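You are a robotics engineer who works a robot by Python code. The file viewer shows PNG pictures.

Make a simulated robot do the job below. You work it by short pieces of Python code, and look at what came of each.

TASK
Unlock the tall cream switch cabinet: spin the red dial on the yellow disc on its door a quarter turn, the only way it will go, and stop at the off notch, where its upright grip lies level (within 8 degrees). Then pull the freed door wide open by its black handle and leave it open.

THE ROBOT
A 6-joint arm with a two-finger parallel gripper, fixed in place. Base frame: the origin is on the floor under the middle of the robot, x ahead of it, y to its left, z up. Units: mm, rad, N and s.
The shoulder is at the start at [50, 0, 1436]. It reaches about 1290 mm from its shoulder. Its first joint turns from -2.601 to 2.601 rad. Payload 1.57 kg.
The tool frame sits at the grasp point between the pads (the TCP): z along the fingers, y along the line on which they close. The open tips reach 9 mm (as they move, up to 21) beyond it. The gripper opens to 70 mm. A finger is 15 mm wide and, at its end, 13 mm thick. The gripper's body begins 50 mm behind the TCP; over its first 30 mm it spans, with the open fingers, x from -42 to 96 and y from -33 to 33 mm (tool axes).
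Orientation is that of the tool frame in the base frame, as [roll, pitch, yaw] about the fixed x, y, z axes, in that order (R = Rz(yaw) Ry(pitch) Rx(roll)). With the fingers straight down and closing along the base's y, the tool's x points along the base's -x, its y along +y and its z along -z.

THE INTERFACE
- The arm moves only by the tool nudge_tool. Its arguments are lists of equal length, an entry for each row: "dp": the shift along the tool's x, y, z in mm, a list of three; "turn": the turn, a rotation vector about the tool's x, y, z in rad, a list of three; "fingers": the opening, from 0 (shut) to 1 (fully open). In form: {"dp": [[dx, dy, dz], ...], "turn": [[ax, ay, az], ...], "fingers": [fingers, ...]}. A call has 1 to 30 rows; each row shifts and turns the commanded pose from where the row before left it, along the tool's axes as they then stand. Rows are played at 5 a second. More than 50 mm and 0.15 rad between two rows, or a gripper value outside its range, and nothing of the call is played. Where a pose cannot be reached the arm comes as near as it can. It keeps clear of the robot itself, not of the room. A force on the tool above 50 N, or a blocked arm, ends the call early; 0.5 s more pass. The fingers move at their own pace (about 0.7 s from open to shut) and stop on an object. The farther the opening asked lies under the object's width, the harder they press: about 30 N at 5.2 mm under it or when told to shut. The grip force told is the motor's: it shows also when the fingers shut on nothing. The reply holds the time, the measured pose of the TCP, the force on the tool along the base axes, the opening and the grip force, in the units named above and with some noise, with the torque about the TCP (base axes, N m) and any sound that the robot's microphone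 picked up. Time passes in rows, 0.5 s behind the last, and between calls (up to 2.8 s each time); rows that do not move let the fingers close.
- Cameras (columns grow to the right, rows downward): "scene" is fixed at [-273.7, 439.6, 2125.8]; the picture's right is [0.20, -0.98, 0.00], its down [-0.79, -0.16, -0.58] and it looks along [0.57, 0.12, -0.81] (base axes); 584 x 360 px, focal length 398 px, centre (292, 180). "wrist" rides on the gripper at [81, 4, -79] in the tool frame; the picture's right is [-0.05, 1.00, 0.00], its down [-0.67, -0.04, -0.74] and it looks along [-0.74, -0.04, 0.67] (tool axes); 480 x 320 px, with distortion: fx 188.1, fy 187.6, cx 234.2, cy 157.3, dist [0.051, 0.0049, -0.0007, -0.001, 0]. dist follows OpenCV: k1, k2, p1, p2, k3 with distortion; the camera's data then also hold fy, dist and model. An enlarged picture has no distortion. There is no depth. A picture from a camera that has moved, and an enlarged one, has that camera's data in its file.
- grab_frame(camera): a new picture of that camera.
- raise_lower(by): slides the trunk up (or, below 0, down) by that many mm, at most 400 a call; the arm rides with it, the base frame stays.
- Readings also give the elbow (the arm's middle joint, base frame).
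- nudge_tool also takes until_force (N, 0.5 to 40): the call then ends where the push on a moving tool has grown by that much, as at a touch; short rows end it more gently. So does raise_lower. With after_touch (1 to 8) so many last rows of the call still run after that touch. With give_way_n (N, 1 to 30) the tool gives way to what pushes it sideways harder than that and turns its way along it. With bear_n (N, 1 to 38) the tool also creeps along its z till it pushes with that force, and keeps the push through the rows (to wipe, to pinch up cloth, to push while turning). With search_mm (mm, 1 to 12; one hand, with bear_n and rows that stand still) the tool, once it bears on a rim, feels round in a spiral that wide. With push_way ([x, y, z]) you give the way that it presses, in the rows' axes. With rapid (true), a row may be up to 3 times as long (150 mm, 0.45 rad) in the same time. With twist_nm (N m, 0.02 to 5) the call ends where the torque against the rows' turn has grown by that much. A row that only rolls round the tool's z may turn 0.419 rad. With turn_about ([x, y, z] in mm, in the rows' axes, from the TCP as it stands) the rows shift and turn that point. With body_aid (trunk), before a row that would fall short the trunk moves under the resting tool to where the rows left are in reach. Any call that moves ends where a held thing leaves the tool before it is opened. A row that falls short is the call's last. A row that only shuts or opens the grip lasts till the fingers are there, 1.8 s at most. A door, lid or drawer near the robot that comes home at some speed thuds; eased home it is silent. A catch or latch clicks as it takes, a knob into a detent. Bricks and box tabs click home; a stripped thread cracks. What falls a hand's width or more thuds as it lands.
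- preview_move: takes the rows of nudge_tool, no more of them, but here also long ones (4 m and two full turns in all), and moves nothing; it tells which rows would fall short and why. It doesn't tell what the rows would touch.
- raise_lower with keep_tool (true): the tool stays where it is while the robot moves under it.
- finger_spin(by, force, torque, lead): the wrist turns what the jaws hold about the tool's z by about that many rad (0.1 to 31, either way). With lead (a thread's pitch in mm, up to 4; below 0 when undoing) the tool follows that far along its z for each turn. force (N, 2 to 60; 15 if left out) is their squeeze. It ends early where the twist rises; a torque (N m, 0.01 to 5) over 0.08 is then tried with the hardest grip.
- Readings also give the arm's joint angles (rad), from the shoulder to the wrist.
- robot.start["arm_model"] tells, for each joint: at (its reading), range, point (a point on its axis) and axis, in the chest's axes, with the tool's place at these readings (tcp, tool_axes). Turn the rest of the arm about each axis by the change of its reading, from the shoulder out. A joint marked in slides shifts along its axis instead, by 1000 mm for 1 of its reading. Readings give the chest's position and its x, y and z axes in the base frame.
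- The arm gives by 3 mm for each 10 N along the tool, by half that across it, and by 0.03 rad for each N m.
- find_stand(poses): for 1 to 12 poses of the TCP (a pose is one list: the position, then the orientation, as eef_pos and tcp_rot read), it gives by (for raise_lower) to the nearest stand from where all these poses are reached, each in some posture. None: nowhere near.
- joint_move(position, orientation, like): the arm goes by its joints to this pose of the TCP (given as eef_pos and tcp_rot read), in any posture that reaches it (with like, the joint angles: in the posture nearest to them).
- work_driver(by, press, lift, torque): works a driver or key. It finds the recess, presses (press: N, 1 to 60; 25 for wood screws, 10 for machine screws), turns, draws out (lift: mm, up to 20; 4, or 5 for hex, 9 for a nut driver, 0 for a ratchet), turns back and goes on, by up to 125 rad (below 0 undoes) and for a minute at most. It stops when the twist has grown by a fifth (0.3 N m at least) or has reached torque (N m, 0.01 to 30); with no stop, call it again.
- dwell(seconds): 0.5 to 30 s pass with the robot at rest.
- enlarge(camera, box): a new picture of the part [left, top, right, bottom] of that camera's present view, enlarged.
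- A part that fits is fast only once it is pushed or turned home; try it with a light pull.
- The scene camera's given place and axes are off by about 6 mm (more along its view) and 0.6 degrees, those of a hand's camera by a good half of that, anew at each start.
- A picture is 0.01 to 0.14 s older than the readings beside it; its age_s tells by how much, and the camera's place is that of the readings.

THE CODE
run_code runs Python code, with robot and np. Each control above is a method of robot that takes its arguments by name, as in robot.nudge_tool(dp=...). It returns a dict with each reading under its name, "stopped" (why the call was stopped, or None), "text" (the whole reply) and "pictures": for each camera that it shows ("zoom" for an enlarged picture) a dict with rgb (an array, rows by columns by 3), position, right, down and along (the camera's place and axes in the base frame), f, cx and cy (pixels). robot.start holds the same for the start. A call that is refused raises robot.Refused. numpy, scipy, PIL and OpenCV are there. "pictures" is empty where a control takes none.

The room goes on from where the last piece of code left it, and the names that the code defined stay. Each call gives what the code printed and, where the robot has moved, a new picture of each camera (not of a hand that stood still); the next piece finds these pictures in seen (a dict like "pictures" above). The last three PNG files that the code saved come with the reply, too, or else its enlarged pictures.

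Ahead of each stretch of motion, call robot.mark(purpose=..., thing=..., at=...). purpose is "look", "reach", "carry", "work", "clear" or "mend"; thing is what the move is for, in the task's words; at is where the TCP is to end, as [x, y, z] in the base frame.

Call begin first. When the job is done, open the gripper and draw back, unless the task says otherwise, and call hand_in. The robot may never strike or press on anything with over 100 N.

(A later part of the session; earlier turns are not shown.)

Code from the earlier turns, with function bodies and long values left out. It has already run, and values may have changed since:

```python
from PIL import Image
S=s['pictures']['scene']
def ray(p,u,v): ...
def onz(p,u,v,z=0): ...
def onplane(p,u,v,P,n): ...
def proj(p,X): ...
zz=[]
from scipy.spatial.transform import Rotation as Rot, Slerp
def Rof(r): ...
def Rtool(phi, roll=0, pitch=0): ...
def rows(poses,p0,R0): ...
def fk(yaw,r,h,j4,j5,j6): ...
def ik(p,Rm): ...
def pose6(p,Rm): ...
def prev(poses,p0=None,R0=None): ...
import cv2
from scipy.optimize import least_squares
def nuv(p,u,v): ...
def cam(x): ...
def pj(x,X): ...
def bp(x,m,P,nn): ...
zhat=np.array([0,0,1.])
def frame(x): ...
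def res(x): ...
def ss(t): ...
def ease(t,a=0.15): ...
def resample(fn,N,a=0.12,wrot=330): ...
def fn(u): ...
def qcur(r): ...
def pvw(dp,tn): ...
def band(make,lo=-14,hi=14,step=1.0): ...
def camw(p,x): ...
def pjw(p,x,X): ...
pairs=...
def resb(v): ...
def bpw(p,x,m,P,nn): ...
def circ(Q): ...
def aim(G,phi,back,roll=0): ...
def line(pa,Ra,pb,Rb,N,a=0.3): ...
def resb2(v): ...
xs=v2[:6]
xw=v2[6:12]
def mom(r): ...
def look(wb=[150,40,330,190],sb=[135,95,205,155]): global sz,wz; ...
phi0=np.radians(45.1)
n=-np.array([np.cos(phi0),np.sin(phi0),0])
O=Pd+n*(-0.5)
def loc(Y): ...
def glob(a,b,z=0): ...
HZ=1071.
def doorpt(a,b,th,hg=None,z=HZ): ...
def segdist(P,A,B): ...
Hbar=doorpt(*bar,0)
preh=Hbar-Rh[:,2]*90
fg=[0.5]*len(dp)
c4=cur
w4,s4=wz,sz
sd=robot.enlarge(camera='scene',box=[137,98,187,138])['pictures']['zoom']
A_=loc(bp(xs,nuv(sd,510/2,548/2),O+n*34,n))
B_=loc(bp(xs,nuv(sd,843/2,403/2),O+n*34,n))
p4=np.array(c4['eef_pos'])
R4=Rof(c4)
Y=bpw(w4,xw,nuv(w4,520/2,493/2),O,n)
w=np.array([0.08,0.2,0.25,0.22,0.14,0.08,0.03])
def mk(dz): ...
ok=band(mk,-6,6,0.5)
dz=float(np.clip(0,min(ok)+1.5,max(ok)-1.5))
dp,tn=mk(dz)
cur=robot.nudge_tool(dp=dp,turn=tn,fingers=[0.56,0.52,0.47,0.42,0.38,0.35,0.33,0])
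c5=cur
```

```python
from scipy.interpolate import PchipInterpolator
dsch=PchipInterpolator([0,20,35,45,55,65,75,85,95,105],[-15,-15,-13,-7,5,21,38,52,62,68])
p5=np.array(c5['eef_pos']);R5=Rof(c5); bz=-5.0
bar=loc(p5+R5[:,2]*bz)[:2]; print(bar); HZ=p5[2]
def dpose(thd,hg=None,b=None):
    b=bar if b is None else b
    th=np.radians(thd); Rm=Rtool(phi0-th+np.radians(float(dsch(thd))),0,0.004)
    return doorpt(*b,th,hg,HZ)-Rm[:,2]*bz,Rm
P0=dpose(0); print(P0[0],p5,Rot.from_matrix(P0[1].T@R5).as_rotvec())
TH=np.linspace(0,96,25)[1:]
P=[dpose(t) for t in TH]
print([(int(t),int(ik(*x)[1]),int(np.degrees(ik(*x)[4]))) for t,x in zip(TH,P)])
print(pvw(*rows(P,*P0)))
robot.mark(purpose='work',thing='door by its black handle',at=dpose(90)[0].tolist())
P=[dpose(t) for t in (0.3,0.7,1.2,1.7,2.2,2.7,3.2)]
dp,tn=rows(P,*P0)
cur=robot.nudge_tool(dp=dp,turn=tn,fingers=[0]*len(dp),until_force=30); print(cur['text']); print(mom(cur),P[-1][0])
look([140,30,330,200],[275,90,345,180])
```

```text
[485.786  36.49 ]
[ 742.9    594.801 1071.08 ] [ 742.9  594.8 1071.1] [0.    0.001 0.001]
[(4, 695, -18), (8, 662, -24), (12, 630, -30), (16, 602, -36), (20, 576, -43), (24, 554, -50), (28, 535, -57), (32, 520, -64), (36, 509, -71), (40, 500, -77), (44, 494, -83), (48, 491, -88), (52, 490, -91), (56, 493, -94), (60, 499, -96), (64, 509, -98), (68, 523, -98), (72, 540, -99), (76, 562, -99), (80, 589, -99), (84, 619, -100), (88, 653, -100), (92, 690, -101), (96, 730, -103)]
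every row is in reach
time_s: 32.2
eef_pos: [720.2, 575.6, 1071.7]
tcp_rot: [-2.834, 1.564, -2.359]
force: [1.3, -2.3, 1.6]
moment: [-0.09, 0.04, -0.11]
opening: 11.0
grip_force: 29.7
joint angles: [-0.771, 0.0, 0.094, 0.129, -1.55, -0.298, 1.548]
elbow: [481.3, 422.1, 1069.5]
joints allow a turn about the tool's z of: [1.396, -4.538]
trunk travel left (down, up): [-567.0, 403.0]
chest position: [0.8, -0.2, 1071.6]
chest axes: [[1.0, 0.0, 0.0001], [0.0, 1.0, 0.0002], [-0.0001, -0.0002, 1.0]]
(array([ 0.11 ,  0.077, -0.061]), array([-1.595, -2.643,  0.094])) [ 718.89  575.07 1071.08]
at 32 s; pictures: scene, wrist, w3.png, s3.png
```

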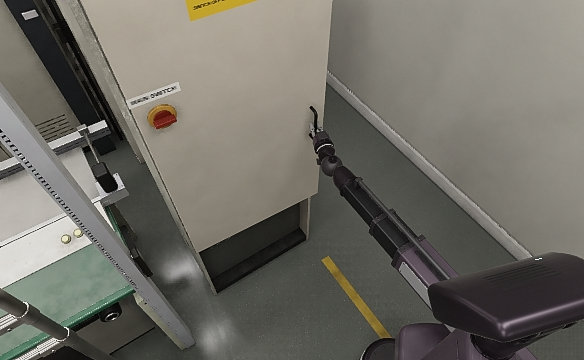

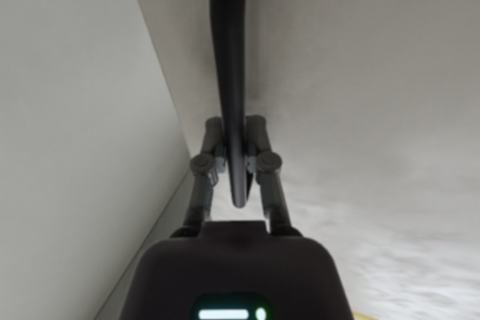

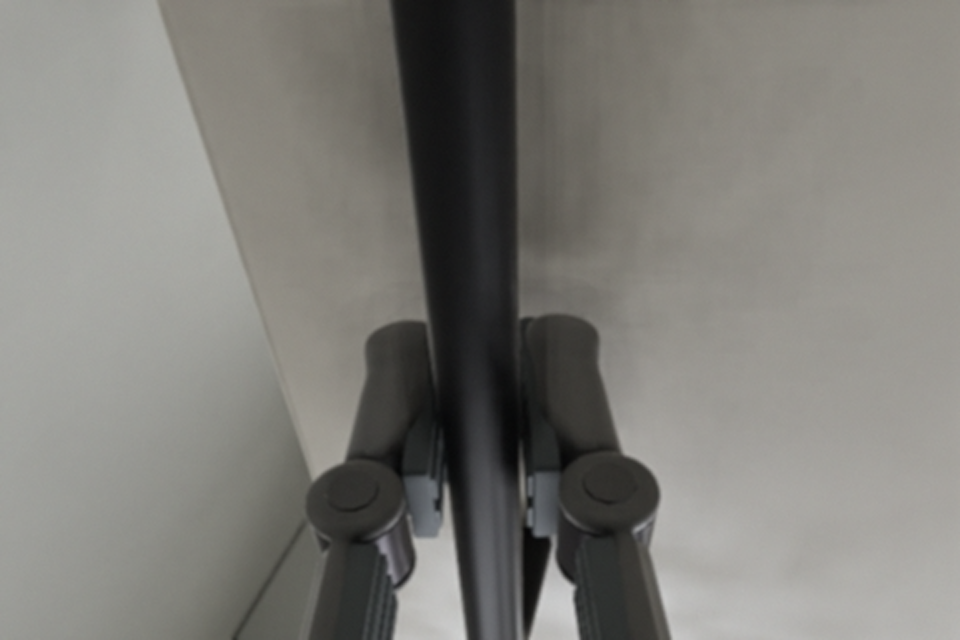

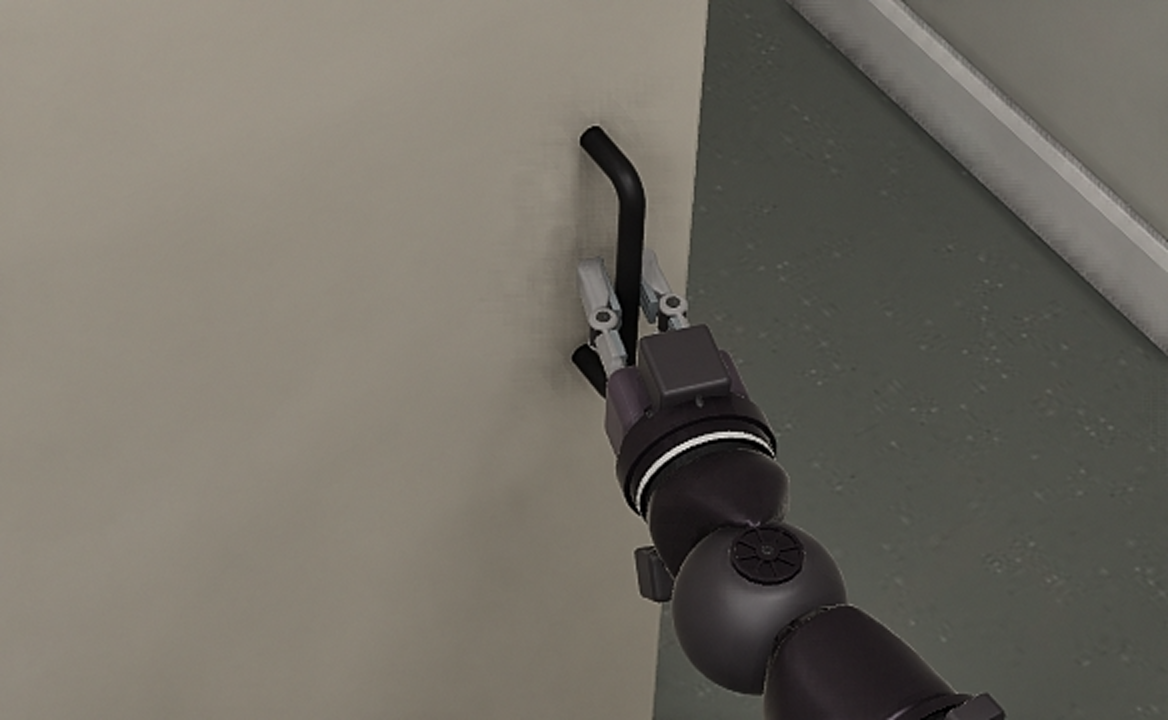

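```python
last=P[-1]
def sweep(t0,t1,N,a=0.25):
    return [t0+(t1-t0)*float(ease(t,a)) for t in np.linspace(0,1,N+1)[1:]]
P=[dpose(t) for t in sweep(3.2,24,12)]
dp,tn=rows(P,*last)
pv=pvw(dp,tn);print(pv)
if pv.startswith('every'):
    cur=robot.nudge_tool(dp=dp,turn=tn,fingers=[0]*len(dp)); print(cur['text']); print(mom(cur),P[-1][0]); last=P[-1]
    c6=cur
    look([140,30,330,200],[110,60,200,150]); w6,s6=wz,sz
    sh=robot.enlarge(camera='scene',box=[290,100,400,230])['pictures']['zoom']
    Image.fromarray(cv2.resize(sh['rgb'],None,fx=2,fy=2,interpolation=cv2.INTER_CUBIC)).save('sh.png')
```

```text
every row is in reach
time_s: 34.9
eef_pos: [542.9, 480.0, 1070.0]
tcp_rot: [-2.843, 1.564, -2.731]
force: [2.9, -6.7, -1.0]
moment: [-0.02, -0.05, 0.03]
opening: 11.0
grip_force: 30.1
joint angles: [-0.981, 0.0, 0.021, 0.052, -1.562, -0.871, 1.564]
elbow: [301.6, 378.2, 1070.4]
joints allow a turn about the tool's z of: [1.396, -4.538]
trunk travel left (down, up): [-567.0, 403.0]
chest position: [-0.2, -1.6, 1071.9]
chest axes: [[1.0, 0.0, -0.0003], [0.0, 1.0, 0.0005], [0.0003, -0.0005, 1.0]]
(array([-0.03 , -0.048, -0.026]), array([ 1.   , -6.98 ,  2.139])) [ 540.534  482.582 1071.08 ]
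at 35 s; pictures: scene, wrist, w3.png, s3.png, sh.png
```

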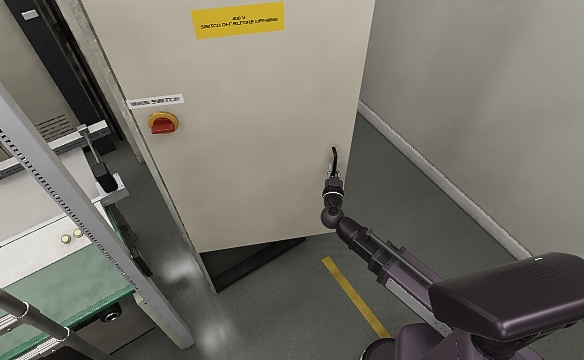

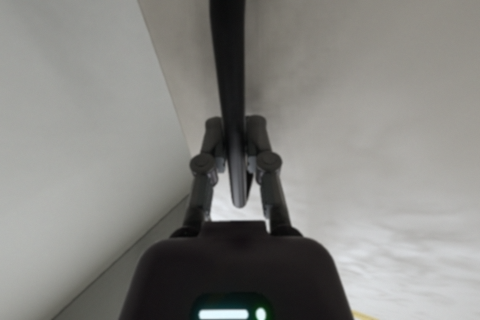

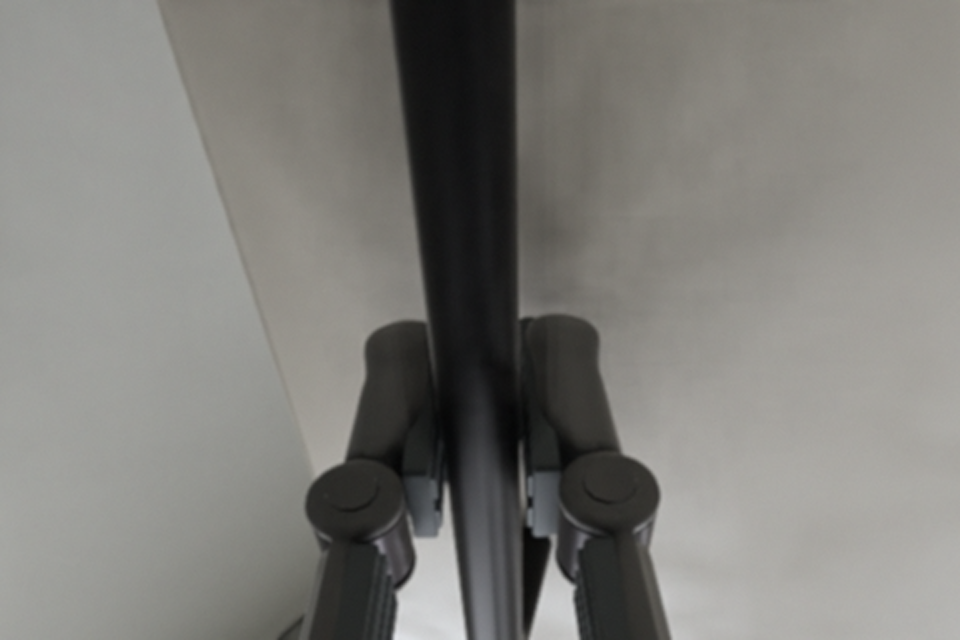

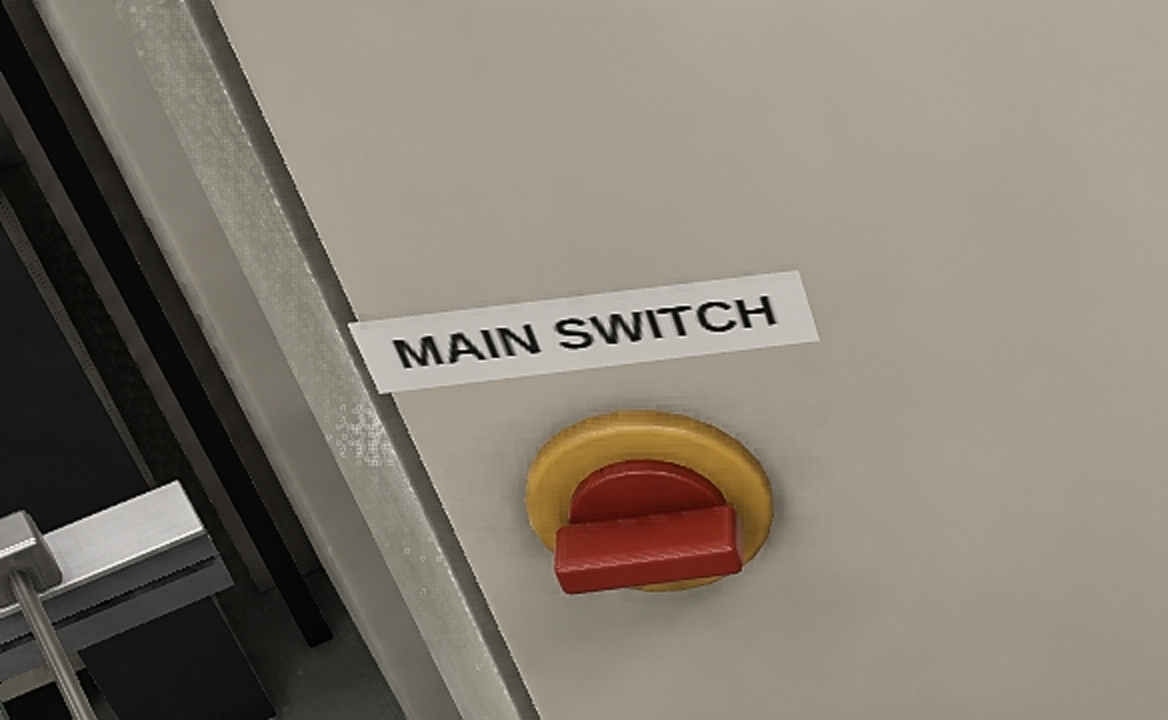

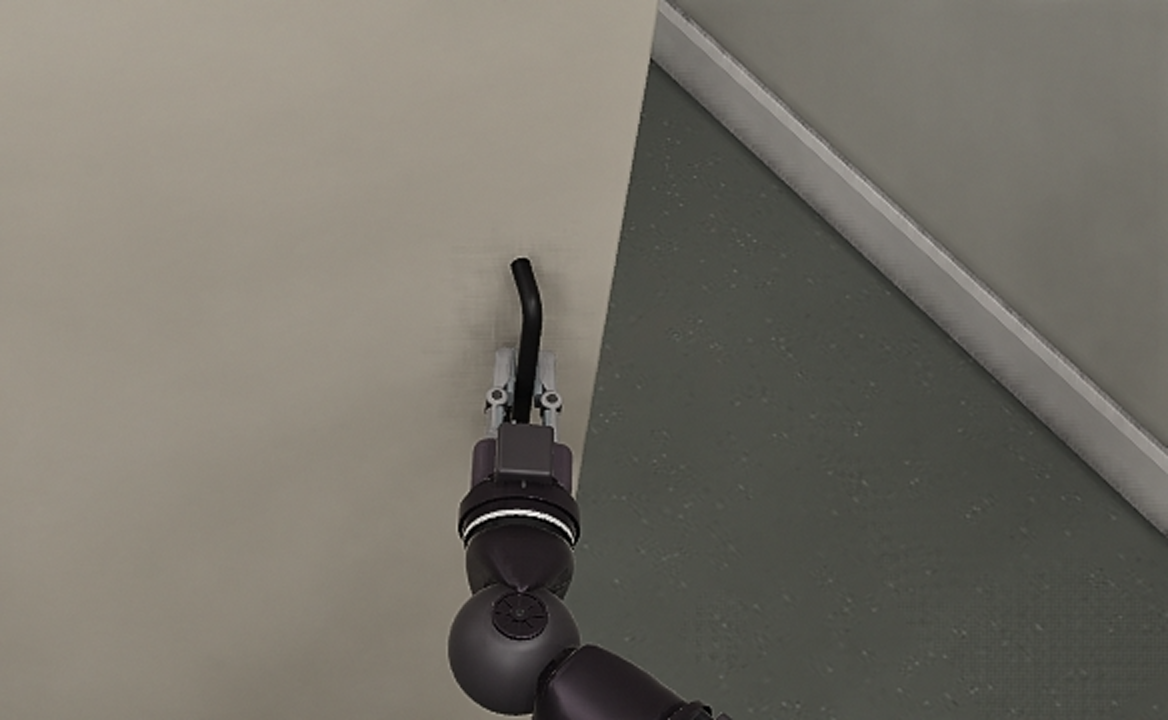

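```python
def atz(m,z): return loc(bp(xs,m,np.array([0,0,z]),zhat))[:2]
zl_b,zl_t=1405.1,1435.0
ref=dict(br=(atz(pairs['lab_br'][0],zl_b),zl_b),tr=(atz(pairs['lab_tr'][0],zl_t),zl_t),bl=(atz(pairs['lab_bl'][0],zl_b),zl_b),tl=(atz(pairs['lab_tl'][0],zl_t),zl_t),foot=(atz(nuv(zz[1],562/2,110/2),1141.4),1141.4))
def fit_h(obs):
    A=np.array([ref[k_][0] for k_ in obs]); B=np.array([atz(m,ref[k_][1]) for k_,m in obs.items()])
    def r(v):
        c,s_=np.cos(v[2]),np.sin(v[2]); return ((A-v[:2])@np.array([[c,s_],[-s_,c]])+v[:2]-B).ravel()
    so=least_squares(r,[-68,-8,0.4]); return so.x[:2],np.degrees(so.x[2]),so.fun,A,B
print(fit_h(dict(br=nuv(s6,819/2,341/2),tr=nuv(s6,798/2,270/2),bl=nuv(s6,379/2,394/2),tl=nuv(s6,348/2,323/2),foot=nuv(sh,520/2,263/2))))
b6=loc(np.array(c6['eef_pos'])+Rof(c6)[:,2]*bz)[:2]
for hg in ([-68,-8],[-68,0],[-68,-20],[-60,-10],[-68,4]):
    print(hg,np.linalg.norm(b6-hg)-np.linalg.norm(bar-hg))
```

```text
(array([-67.702,  -0.328]), np.float64(23.778673318913107), array([-0.007, -0.163, -0.017,  0.053,  0.807,  0.206,  0.012,  0.228,
       -0.795, -0.324]), array([[ 69.511,   0.423],
       [ 69.715,   0.166],
       [-69.288,   0.64 ],
       [-69.637,   0.395],
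       [486.05 ,  -0.042]]), array([[ 57.567,  55.847],
       [ 57.868,  55.478],
       [-70.351,  -0.288],
       [-69.776,  -0.675],
       [439.721, 223.533]]))
[-68, -8] 3.1627823382892757
[-68, 0] -0.018693268969627752
[-68, -20] 7.88603858650697
[-60, -10] 4.916198308534035
[-68, 4] -1.6186845644026562
at 35 s; pictures: none, as the robot has not moved
```

```python
hinge=np.array([-67.8,-0.3])
P=[dpose(t) for t in sweep(24,62,19,0.2)]
dp,tn=rows(P,*last)
pv=pvw(dp,tn);print(pv)
if pv.startswith('every'):
    cur=robot.nudge_tool(dp=dp,turn=tn,fingers=[0]*len(dp)); print(cur['text']); print(mom(cur),P[-1][0]); last=P[-1]
    c7=cur
    look([120,30,350,200],[220,180,380,340]); w7,s7=wz,sz
```

```text
would fall short: row 12 (row 12: joint 2, 3 at its end (1 is at the shoulder); short by 12.0 mm and 0.0 rad; another posture of the arm reaches the last pose; with body_aid the robot looks for a place from which the rows are in reach)
at 35 s; pictures: scene, wrist
```

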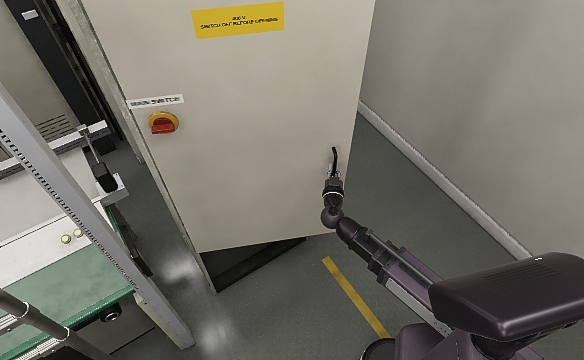

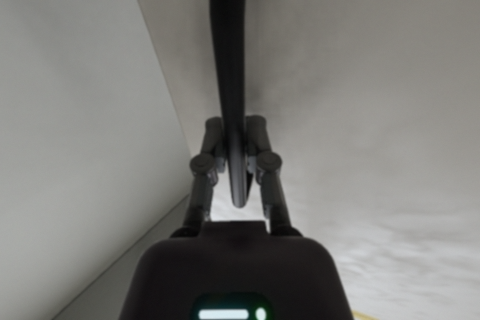

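```python
dsch=PchipInterpolator([0,24,35,45,55,65,75,85,95,105],[-15,float(dsch(24)),-15,-12,-1,17,36,51,62,68])
TH=sweep(24,62,19,0.2)
P=[dpose(t) for t in TH]
print([(int(t),int(ik(*dpose(t))[1]),int(np.degrees(ik(*dpose(t))[4]))) for t in range(24,100,4)])
dp,tn=rows(P,*last)
pv=pvw(dp,tn);print(pv)
if pv.startswith('every'):
    cur=robot.nudge_tool(dp=dp,turn=tn,fingers=[0]*len(dp)); print(cur['text']); print(mom(cur),P[-1][0]); last=P[-1]
    c7=cur
    look([120,30,350,200],[220,180,380,340]); w7,s7=wz,sz
```

```text
[(24, 552, -49), (28, 534, -57), (32, 521, -65), (36, 513, -73), (40, 507, -81), (44, 504, -87), (48, 504, -93), (52, 503, -97), (56, 505, -100), (60, 508, -101), (64, 514, -101), (68, 525, -102), (72, 539, -101), (76, 559, -101), (80, 583, -101), (84, 612, -101), (88, 645, -101), (92, 680, -102), (96, 720, -103)]
every row is in reach
time_s: 39.0
eef_pos: [182.9, 487.5, 1069.5]
tcp_rot: [3.078, 1.567, 2.975]
force: [-0.2, 2.2, -3.8]
moment: [0.01, -0.07, -0.16]
opening: 11.0
grip_force: 30.1
joint angles: [-1.674, 0.0, 0.007, 0.023, -1.569, -1.775, 1.573]
elbow: [6.5, 409.7, 1069.7]
joints allow a turn about the tool's z of: [1.396, -4.538]
trunk travel left (down, up): [-567.0, 403.0]
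chest position: [-0.2, 0.4, 1070.8]
chest axes: [[1.0, 0.0, 0.0002], [0.0, 1.0, -0.0006], [-0.0002, 0.0006, 1.0]]
(array([ 0.16 , -0.069,  0.018]), array([ 3.802,  2.167, -0.411])) [ 181.262  489.638 1071.08 ]
at 39 s; pictures: scene, wrist, w3.png, s3.png
```

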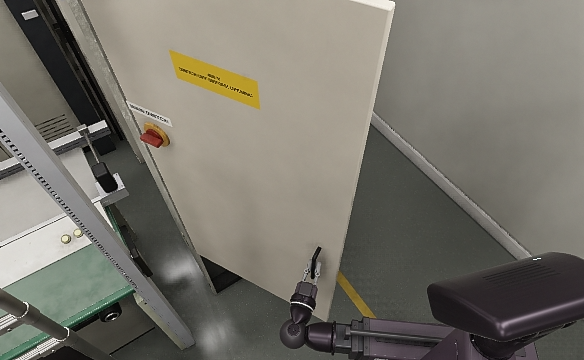

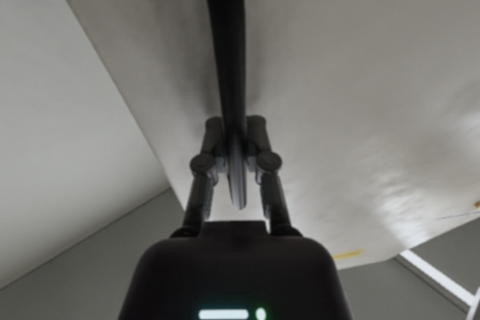

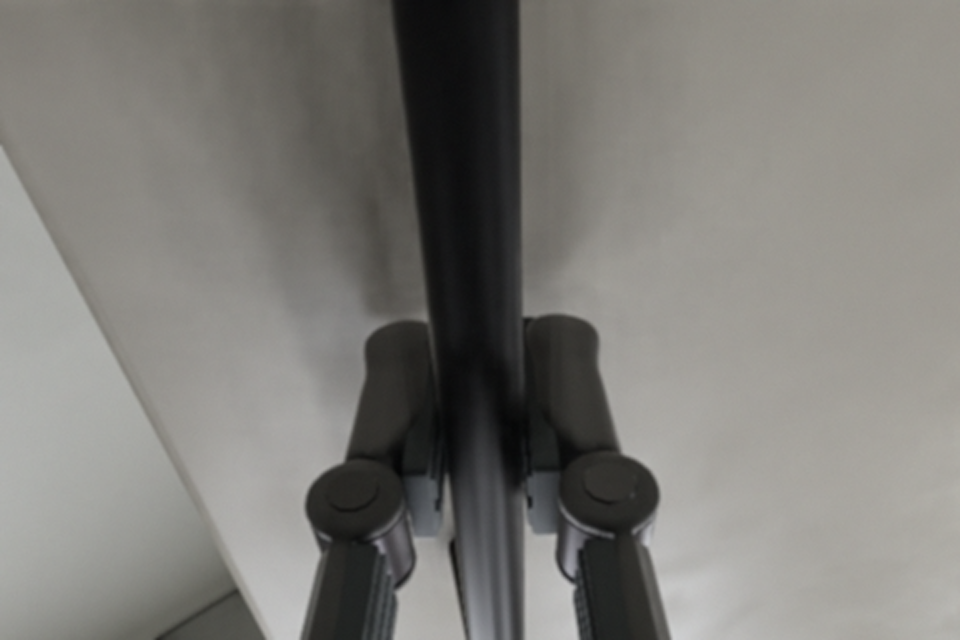

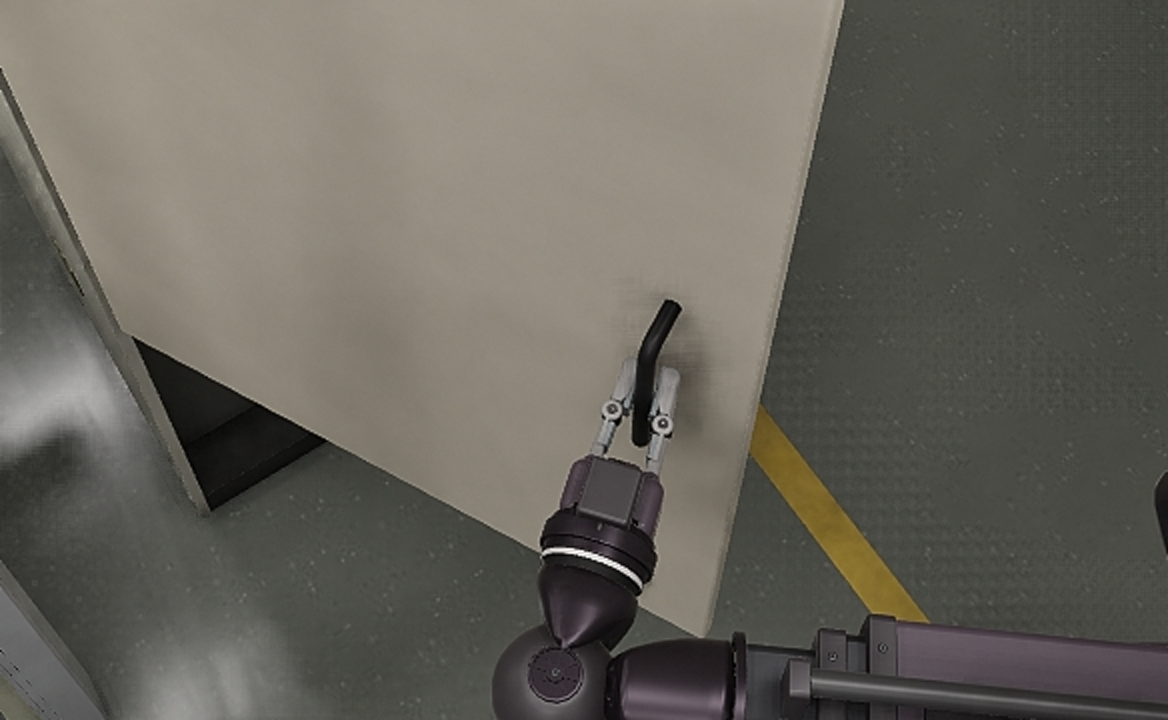

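```python
P=[dpose(t) for t in sweep(62,84,13,0.25)]
dp,tn=rows(P,*last)
pv=pvw(dp,tn);print(pv)
if pv.startswith('every'):
    cur=robot.nudge_tool(dp=dp,turn=tn,fingers=[0]*len(dp)); print(cur['text']); print(mom(cur),P[-1][0]); last=P[-1]
    if np.linalg.norm(cur['force'])<14 and np.linalg.norm(np.array(cur['eef_pos'])-last[0])<6:
        P=[dpose(t) for t in np.linspace(84,91,9)[1:]]
        dp,tn=rows(P,*last)
        pv=pvw(dp,tn);print(pv)
        if pv.startswith('every'):
            cur=robot.nudge_tool(dp=dp,turn=tn,fingers=[0]*len(dp),until_force=14); print(cur['text']); print(mom(cur),P[-1][0]); last=P[-1]
    c8=cur
    look([120,30,350,200],[120,200,340,360]); w8,s8=wz,sz
```

```text
every row is in reach
time_s: 42.0
eef_pos: [1.4, 599.5, 1071.1]
tcp_rot: [1.333, 1.566, 1.519]
force: [0.2, -0.5, 8.4]
moment: [0.05, 0.01, -0.16]
opening: 11.0
grip_force: 29.2
joint angles: [-1.958, 0.0, 0.058, 0.073, -1.571, -1.773, 1.576]
elbow: [-142.2, 474.9, 1072.5]
joints allow a turn about the tool's z of: [1.396, -4.538]
trunk travel left (down, up): [-567.0, 403.0]
chest position: [-0.6, -0.6, 1069.9]
chest axes: [[1.0, 0.0, 0.0003], [0.0, 1.0, 0.0004], [-0.0003, -0.0004, 1.0]]
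(array([ 0.16 , -0.   ,  0.051]), array([-8.402, -0.489,  0.114])) [   1.065  602.329 1071.08 ]
every row is in reach
time_s: 45.0
eef_pos: [-45.7, 647.3, 1070.7]
tcp_rot: [1.193, 1.566, 1.402]
force: [1.6, 2.2, 8.8]
moment: [0.13, -0.05, -0.16]
opening: 11.0
grip_force: 29.9
joint angles: [-1.998, 0.0, 0.087, 0.103, -1.573, -1.789, 1.573]
elbow: [-187.9, 521.5, 1072.5]
joints allow a turn about the tool's z of: [1.396, -4.538]
trunk travel left (down, up): [-567.0, 403.0]
chest position: [-0.5, -0.5, 1069.7]
chest axes: [[1.0, 0.0, 0.0002], [0.0, 1.0, 0.0002], [-0.0002, -0.0002, 1.0]]
(array([ 0.16 , -0.077,  0.117]), array([-8.788,  1.859,  2.037])) [ -45.846  651.353 1071.08 ]
at 45 s; pictures: scene, wrist, w3.png, s3.png
```

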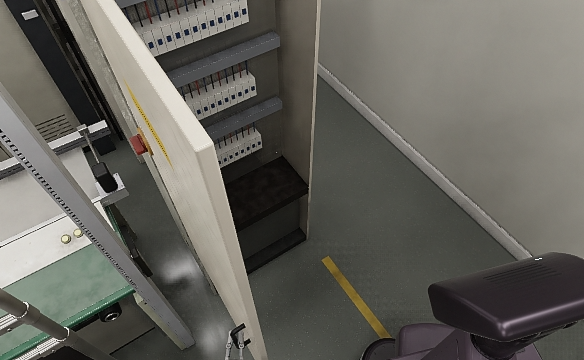

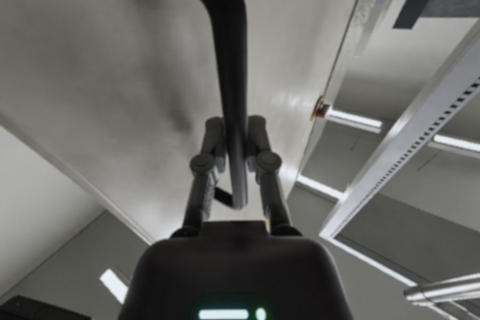

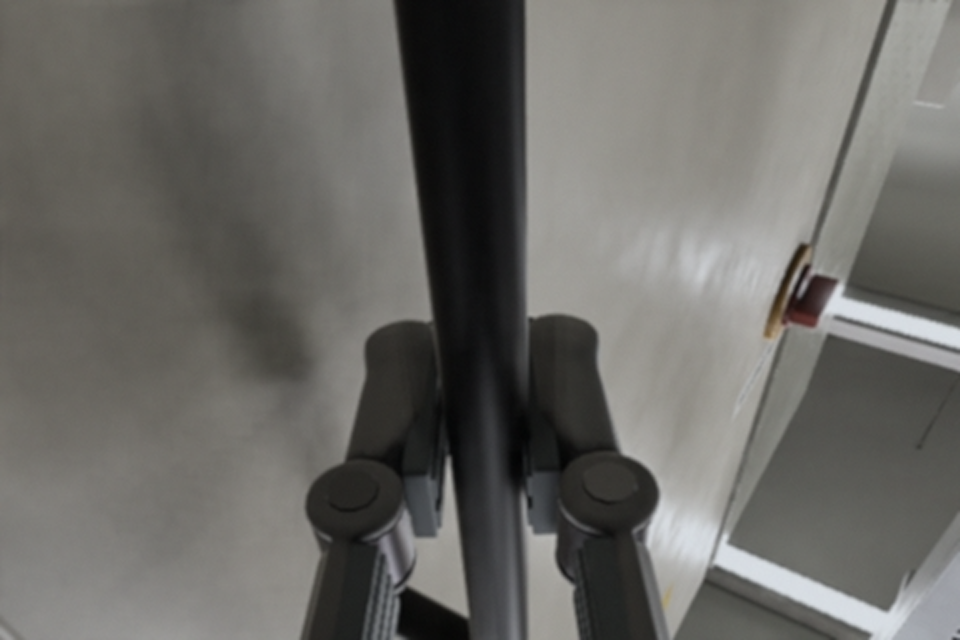

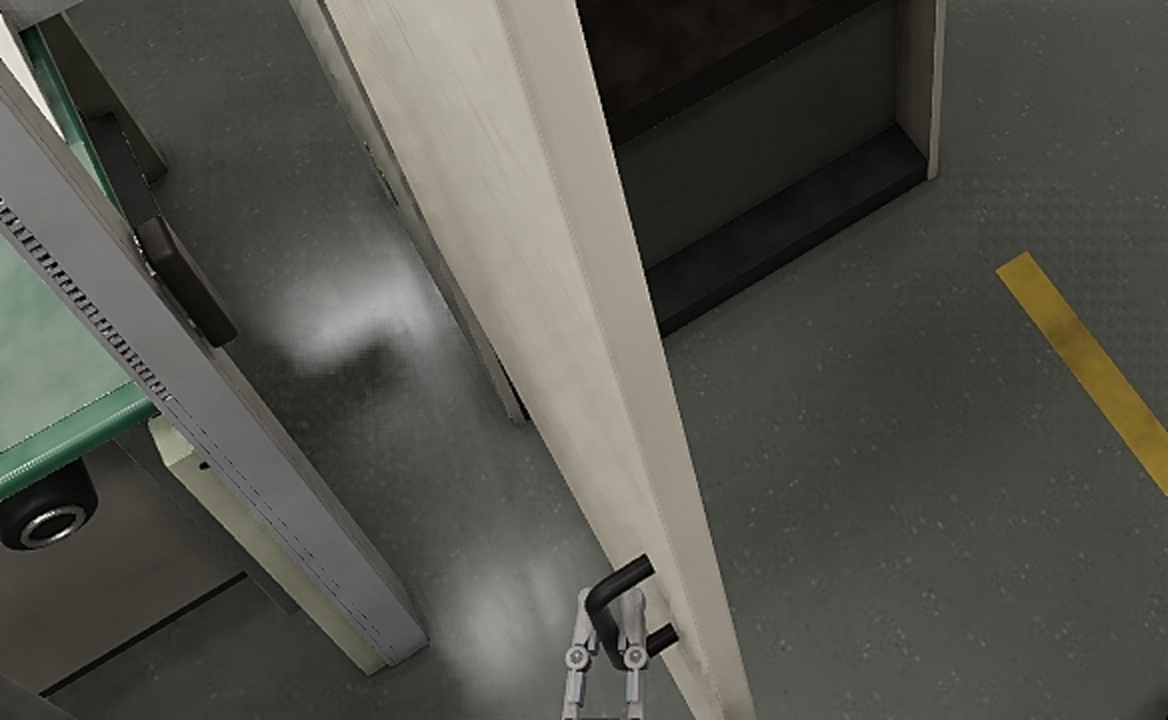

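```python
Wf=seen['wrist']
wr=robot.enlarge(camera='wrist',box=[300,170,480,320])['pictures']['zoom']
Image.fromarray(cv2.resize(wr['rgb'],None,fx=2,fy=2,interpolation=cv2.INTER_CUBIC)).save('wr.png')
def wray(p,u,v):
    K=np.array([[p['f'],0,p['cx']],[0,p['fy'],p['cy']],[0,0,1]]); m=cv2.undistortPoints(np.array([[[u,v]]],float),K,np.array(p['dist']))[0,0]
    Rc,C=camw(p,xw); return C,Rc@np.r_[m,1]
Rs,Cs=cam(xs); ds=Rs@np.r_[nuv(S,20,308),1]
for uv in ((415,295),(470,283)):
    C,d=wray(Wf,*uv); t=np.linalg.solve(np.c_[d[:2],-ds[:2]],(Cs-C)[:2]); print('pipe',C+d*t[0])
p8=np.array(c8['eef_pos']);R8=Rof(c8); b8=loc(p8+R8[:,2]*bz)[:2]
print('door angle',np.degrees(np.arctan2(*(b8-hinge)[::-1])-np.arctan2(*(bar-hinge)[::-1])))
ph8=np.arctan2(R8[1,2],R8[0,2]); R8i=Rtool(ph8,0,0.004)
def mk(dz):
    P=[(p8+R8i[:,1]*1.5,R8i)]*2
    for sd_ in (6,18,34,52,70,86,97,102):
        P.append((p8+R8i[:,1]*(1.5+8*ss((sd_-34)/68))-R8i[:,2]*sd_+zhat*dz*min(1,sd_/50),Rtool(ph8+np.radians(16)*ss((sd_-30)/72),0,0.004)))
    mk.P=P
    return rows(P,p8,R8i)
ok=band(mk,-6,6,1);print(ok)
mk(0)
for P in mk.P: print(np.round(P[0]),np.round(loc(P[0])),np.round(P[0]-186*P[1][:,2]),ik(*P))
```

```text
pipe [-135.101 1023.037 1569.733]
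pipe [-131.422 1038.57  1441.096]
door angle 90.67526616617477
[]
[ -46.  649. 1071.] [-110.  550. 1071.] [-228.  610. 1071.] [   1.998  670.528 1071.444   -1.567   -1.789    1.572]
[ -46.  649. 1071.] [-110.  550. 1071.] [-228.  610. 1071.] [   1.998  670.528 1071.444   -1.567   -1.789    1.572]
[ -52.  648. 1071.] [-113.  555. 1071.] [-234.  609. 1071.] [   2.007  671.855 1071.468   -1.567   -1.798    1.572]
[ -64.  645. 1071.] [-120.  565. 1071.] [-246.  606. 1072.] [   2.024  674.66  1071.516   -1.567   -1.815    1.572]
[ -79.  642. 1071.] [-128.  579. 1071.] [-261.  603. 1072.] [   2.047  678.266 1071.58    -1.567   -1.836    1.572]
[ -97.  639. 1071.] [-139.  593. 1071.] [-276.  589. 1072.] [   2.077  673.829 1071.652   -1.567   -1.805    1.572]
[-115.  639. 1071.] [-152.  607. 1071.] [-289.  571. 1072.] [   2.106  663.843 1071.724   -1.567   -1.735    1.571]
[-132.  638. 1071.] [-163.  619. 1071.] [-299.  556. 1072.] [   2.131  656.575 1071.788   -1.567   -1.678    1.571]
[-143.  636. 1071.] [-169.  627. 1071.] [-307.  550. 1072.] [   2.147  655.563 1071.832   -1.567   -1.663    1.571]
[-147.  635. 1071.] [-172.  631. 1071.] [-312.  548. 1072.] [   2.154  656.776 1071.852   -1.567   -1.666    1.571]
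at 45 s; pictures: scene, wrist, wr.png
```

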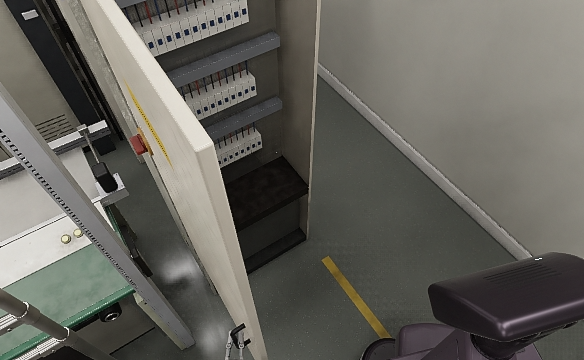

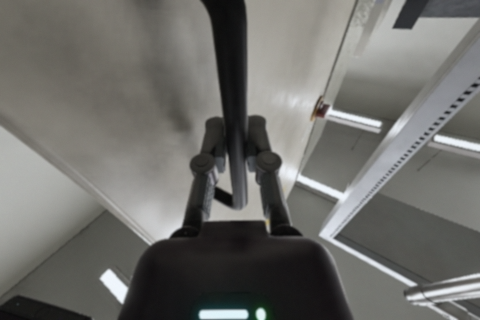

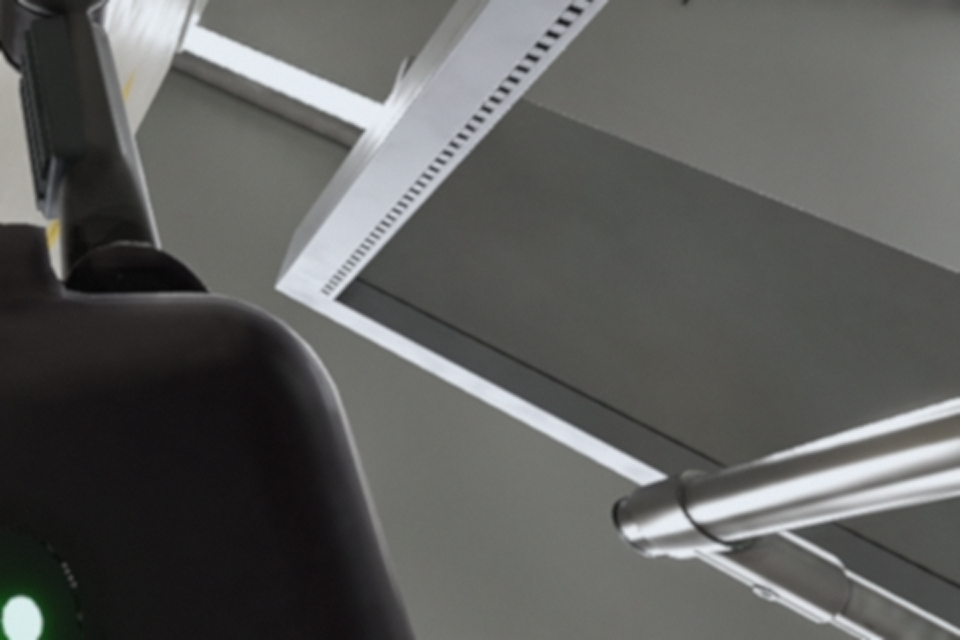

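```python
print(pvw(*mk(0))); print(pvw(*mk(-2))); print(pvw([[0,0,0]],[[0,0,0]]))
def mk(dz):
    P=[(p8+R8i[:,1]*1.5+zhat*dz,R8i)]*2
    for sd_ in (6,18,34,52,70,86,97,102):
        P.append((p8+R8i[:,1]*(1.5+8*ss((sd_-34)/68))-R8i[:,2]*sd_+zhat*dz,Rtool(ph8+np.radians(16)*ss((sd_-30)/72),0,0.004)))
    mk.P=P
    return rows(P,p8,R8i)
ok=band(mk,-6,6,0.5);print(ok)
```

```text
would fall short: row 8, 9, 10 (row 8: the arm would meet the robot's body; short by 12.0 mm and 0.052 rad; no clear posture reaches the last pose from here; with body_aid the robot looks for a place from which the rows are in reach)
would fall short: row 8, 9, 10 (row 8: the arm would meet the robot's body; short by 12.0 mm and 0.052 rad; no clear posture reaches the last pose from here; with body_aid the robot looks for a place from which the rows are in reach)
every row is in reach
[]
at 45 s; pictures: scene, wrist
```

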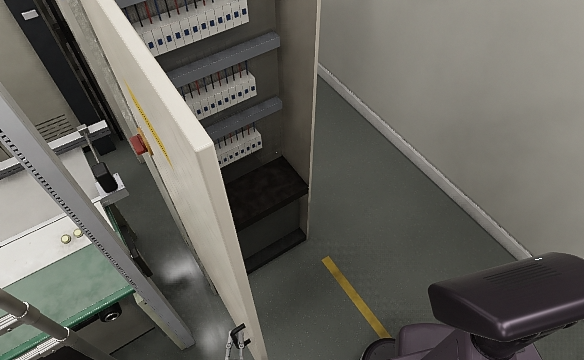

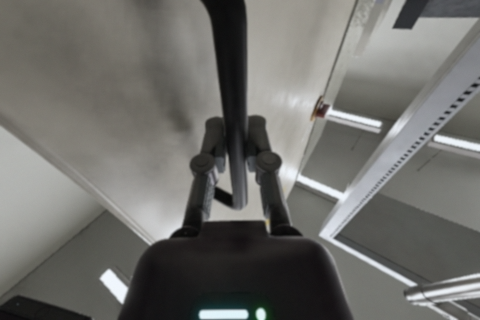

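```python
def mk(dz):
    o=R8i[:,1]*1.5+zhat*dz
    P=[(p8+o,R8i)]*2+[(p8+o-R8i[:,2]*sd_,R8i) for sd_ in (6,18,33)]
    q=ik(*P[-1])
    for a_,b_ in ((0.5,0.1),(0.8,0.32),(0.95,0.6),(1,0.83),(1,0.96),(1,1)):
        P.append(fk(*(q+np.array([0.032*a_,38*b_,0,0,0.17*b_,0]))))
    mk.P=P
    return rows(P,p8,R8i)
ok=band(mk,-5,5,0.5);print(ok)
if ok:
    dz=float(np.clip(0,min(ok)+1,max(ok)-1))
    dp,tn=mk(dz)
    for P in mk.P: print(np.round(P[0]),np.round(loc(P[0])),ik(*P))
    robot.mark(purpose='clear',thing='black handle',at=mk.P[-1][0].tolist())
    cur=robot.nudge_tool(dp=dp,turn=tn,fingers=[0.3,0.3,0.3,0.3,0.3,0.3,0.4,0.6,0.85,1,1]); print(cur['text'])
    look([200,40,400,200],[100,100,260,200]); w9,s9=wz,sz
```

```text
[np.float64(-4.0), np.float64(-3.5), np.float64(-3.0), np.float64(-2.5), np.float64(-2.0), np.float64(-1.5), np.float64(-1.0), np.float64(-0.5), np.float64(0.0), np.float64(0.5), np.float64(1.0), np.float64(1.5)]
[ -46.  649. 1071.] [-110.  550. 1071.] [   1.998  670.528 1071.444   -1.567   -1.789    1.572]
[ -46.  649. 1071.] [-110.  550. 1071.] [   1.998  670.528 1071.444   -1.567   -1.789    1.572]
[ -52.  648. 1071.] [-113.  555. 1071.] [   2.007  671.855 1071.468   -1.567   -1.798    1.572]
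[ -64.  645. 1071.] [-120.  565. 1071.] [   2.024  674.66  1071.516   -1.567   -1.815    1.572]
[ -78.  642. 1071.] [-128.  578. 1071.] [   2.046  678.45  1071.576   -1.567   -1.837    1.572]
[ -91.  646. 1071.] [-140.  584. 1071.] [   2.062  682.25  1071.576   -1.567   -1.82     1.572]
[-103.  659. 1071.] [-157.  583. 1071.] [   2.071  690.61  1071.576   -1.567   -1.782    1.572]
[-114.  676. 1071.] [-177.  579. 1071.] [   2.076  701.25  1071.576   -1.567   -1.735    1.572]
[-122.  690. 1071.] [-193.  575. 1071.] [   2.078  709.99  1071.576   -1.567   -1.696    1.572]
[-126.  698. 1071.] [-201.  572. 1071.] [   2.078  714.93  1071.576   -1.567   -1.674    1.572]
[-127.  701. 1071.] [-204.  571. 1071.] [   2.078  716.45  1071.576   -1.567   -1.667    1.572]
time_s: 47.7
eef_pos: [-127.5, 702.9, 1071.2]
tcp_rot: [2.63, 1.567, 3.05]
force: [0.6, -0.2, -0.3]
moment: [0.0, -0.02, 0.02]
opening: 70.0
grip_force: 0.0
joint angles: [-2.077, 0.0, 0.112, 0.126, -1.567, -1.656, 1.573]
elbow: [-251.6, 537.7, 1070.6]
joints allow a turn about the tool's z of: [1.396, -4.538]
trunk travel left (down, up): [-567.0, 403.0]
chest position: [0.8, 0.7, 1071.5]
chest axes: [[1.0, 0.0, 0.0003], [0.0, 1.0, 0.0], [-0.0003, 0.0, 1.0]]
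at 48 s; pictures: scene, wrist, w3.png, s3.png
```

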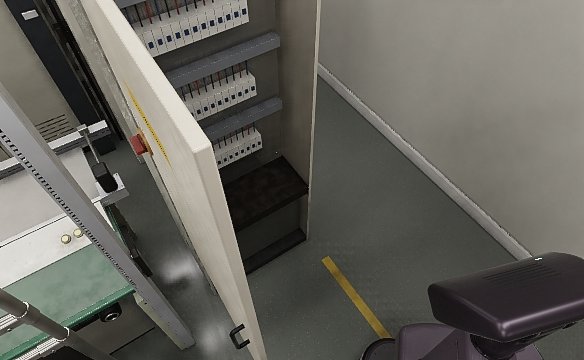

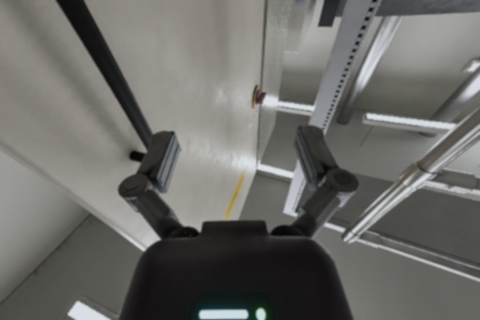

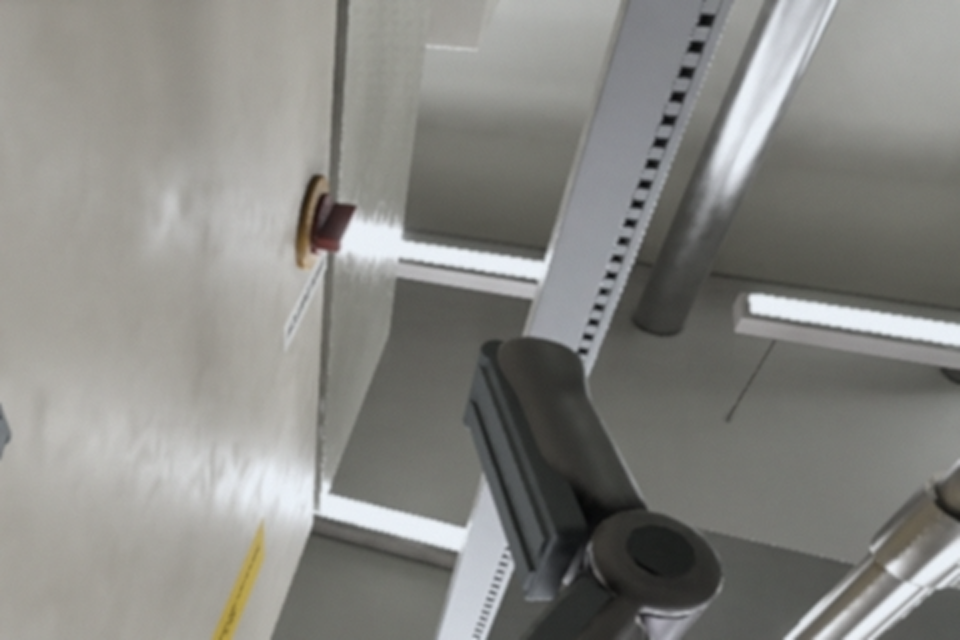

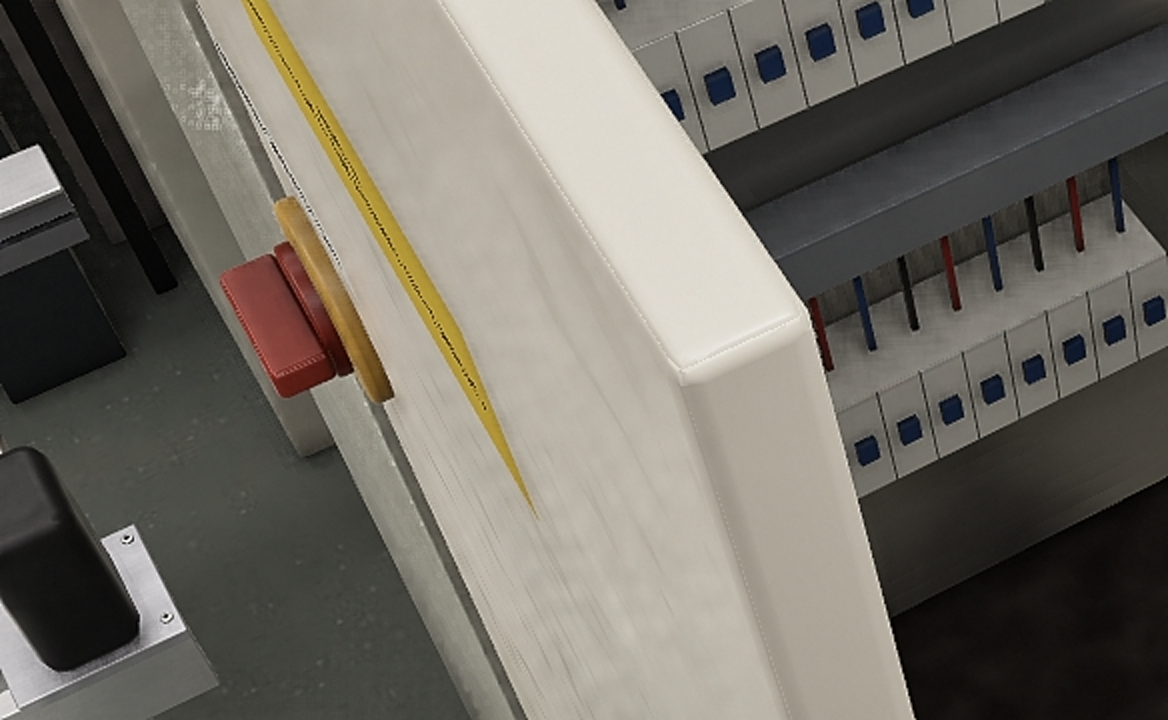

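```python
r_=robot.dwell(seconds=2); print(r_['force'],r_['opening'])
s10=robot.enlarge(camera='scene',box=[100,100,260,200])['pictures']['zoom']
g=lambda p: cv2.cvtColor(p['rgb'],cv2.COLOR_RGB2GRAY).astype(np.float32)[120:230,320:440]
print('shift of the door corner, px',cv2.phaseCorrelate(g(s9),g(s10)))
s11=robot.enlarge(camera='scene',box=[200,300,290,360])['pictures']['zoom']
Image.fromarray(cv2.resize(s11['rgb'],None,fx=2,fy=2,interpolation=cv2.INTER_CUBIC)).save('s3.png')
ft=atz(nuv(S,243,326),1141.4); print('door angle',np.degrees(np.arctan2(*(ft-hinge)[::-1])))
```

```text
[-0.1, -0.9, 0.0] 70.0
shift of the door corner, px ((0.017647507924294814, 0.00657867772092402), 0.9961814312802421)
door angle 91.16868095194154
at 50 s; pictures: scene, wrist, s3.png
```

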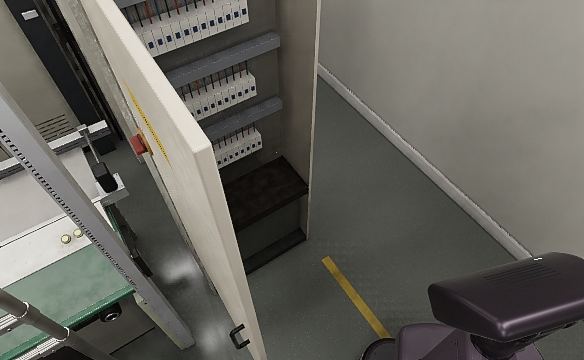

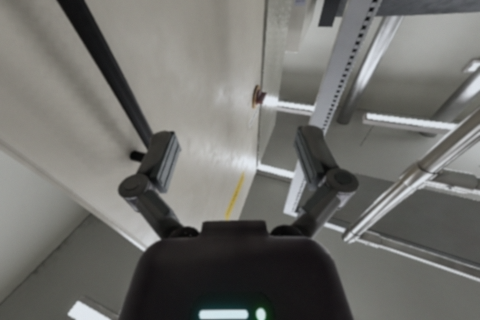

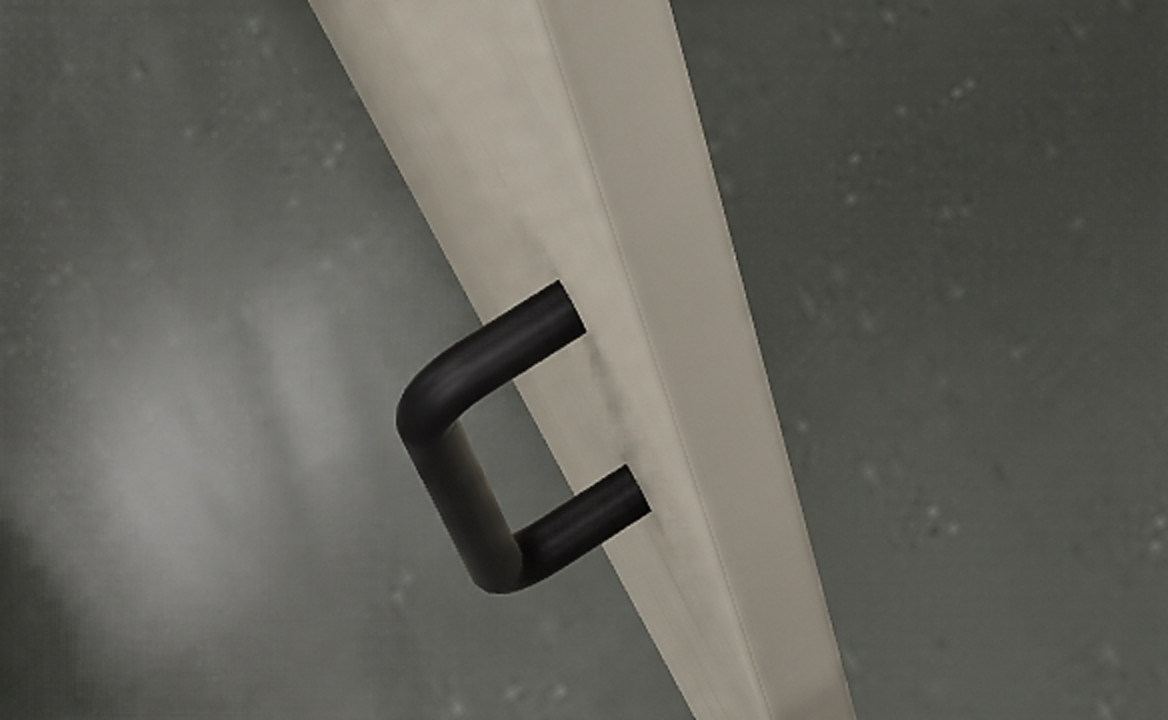

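Request:
hand_in()

```text
Handed in.
```

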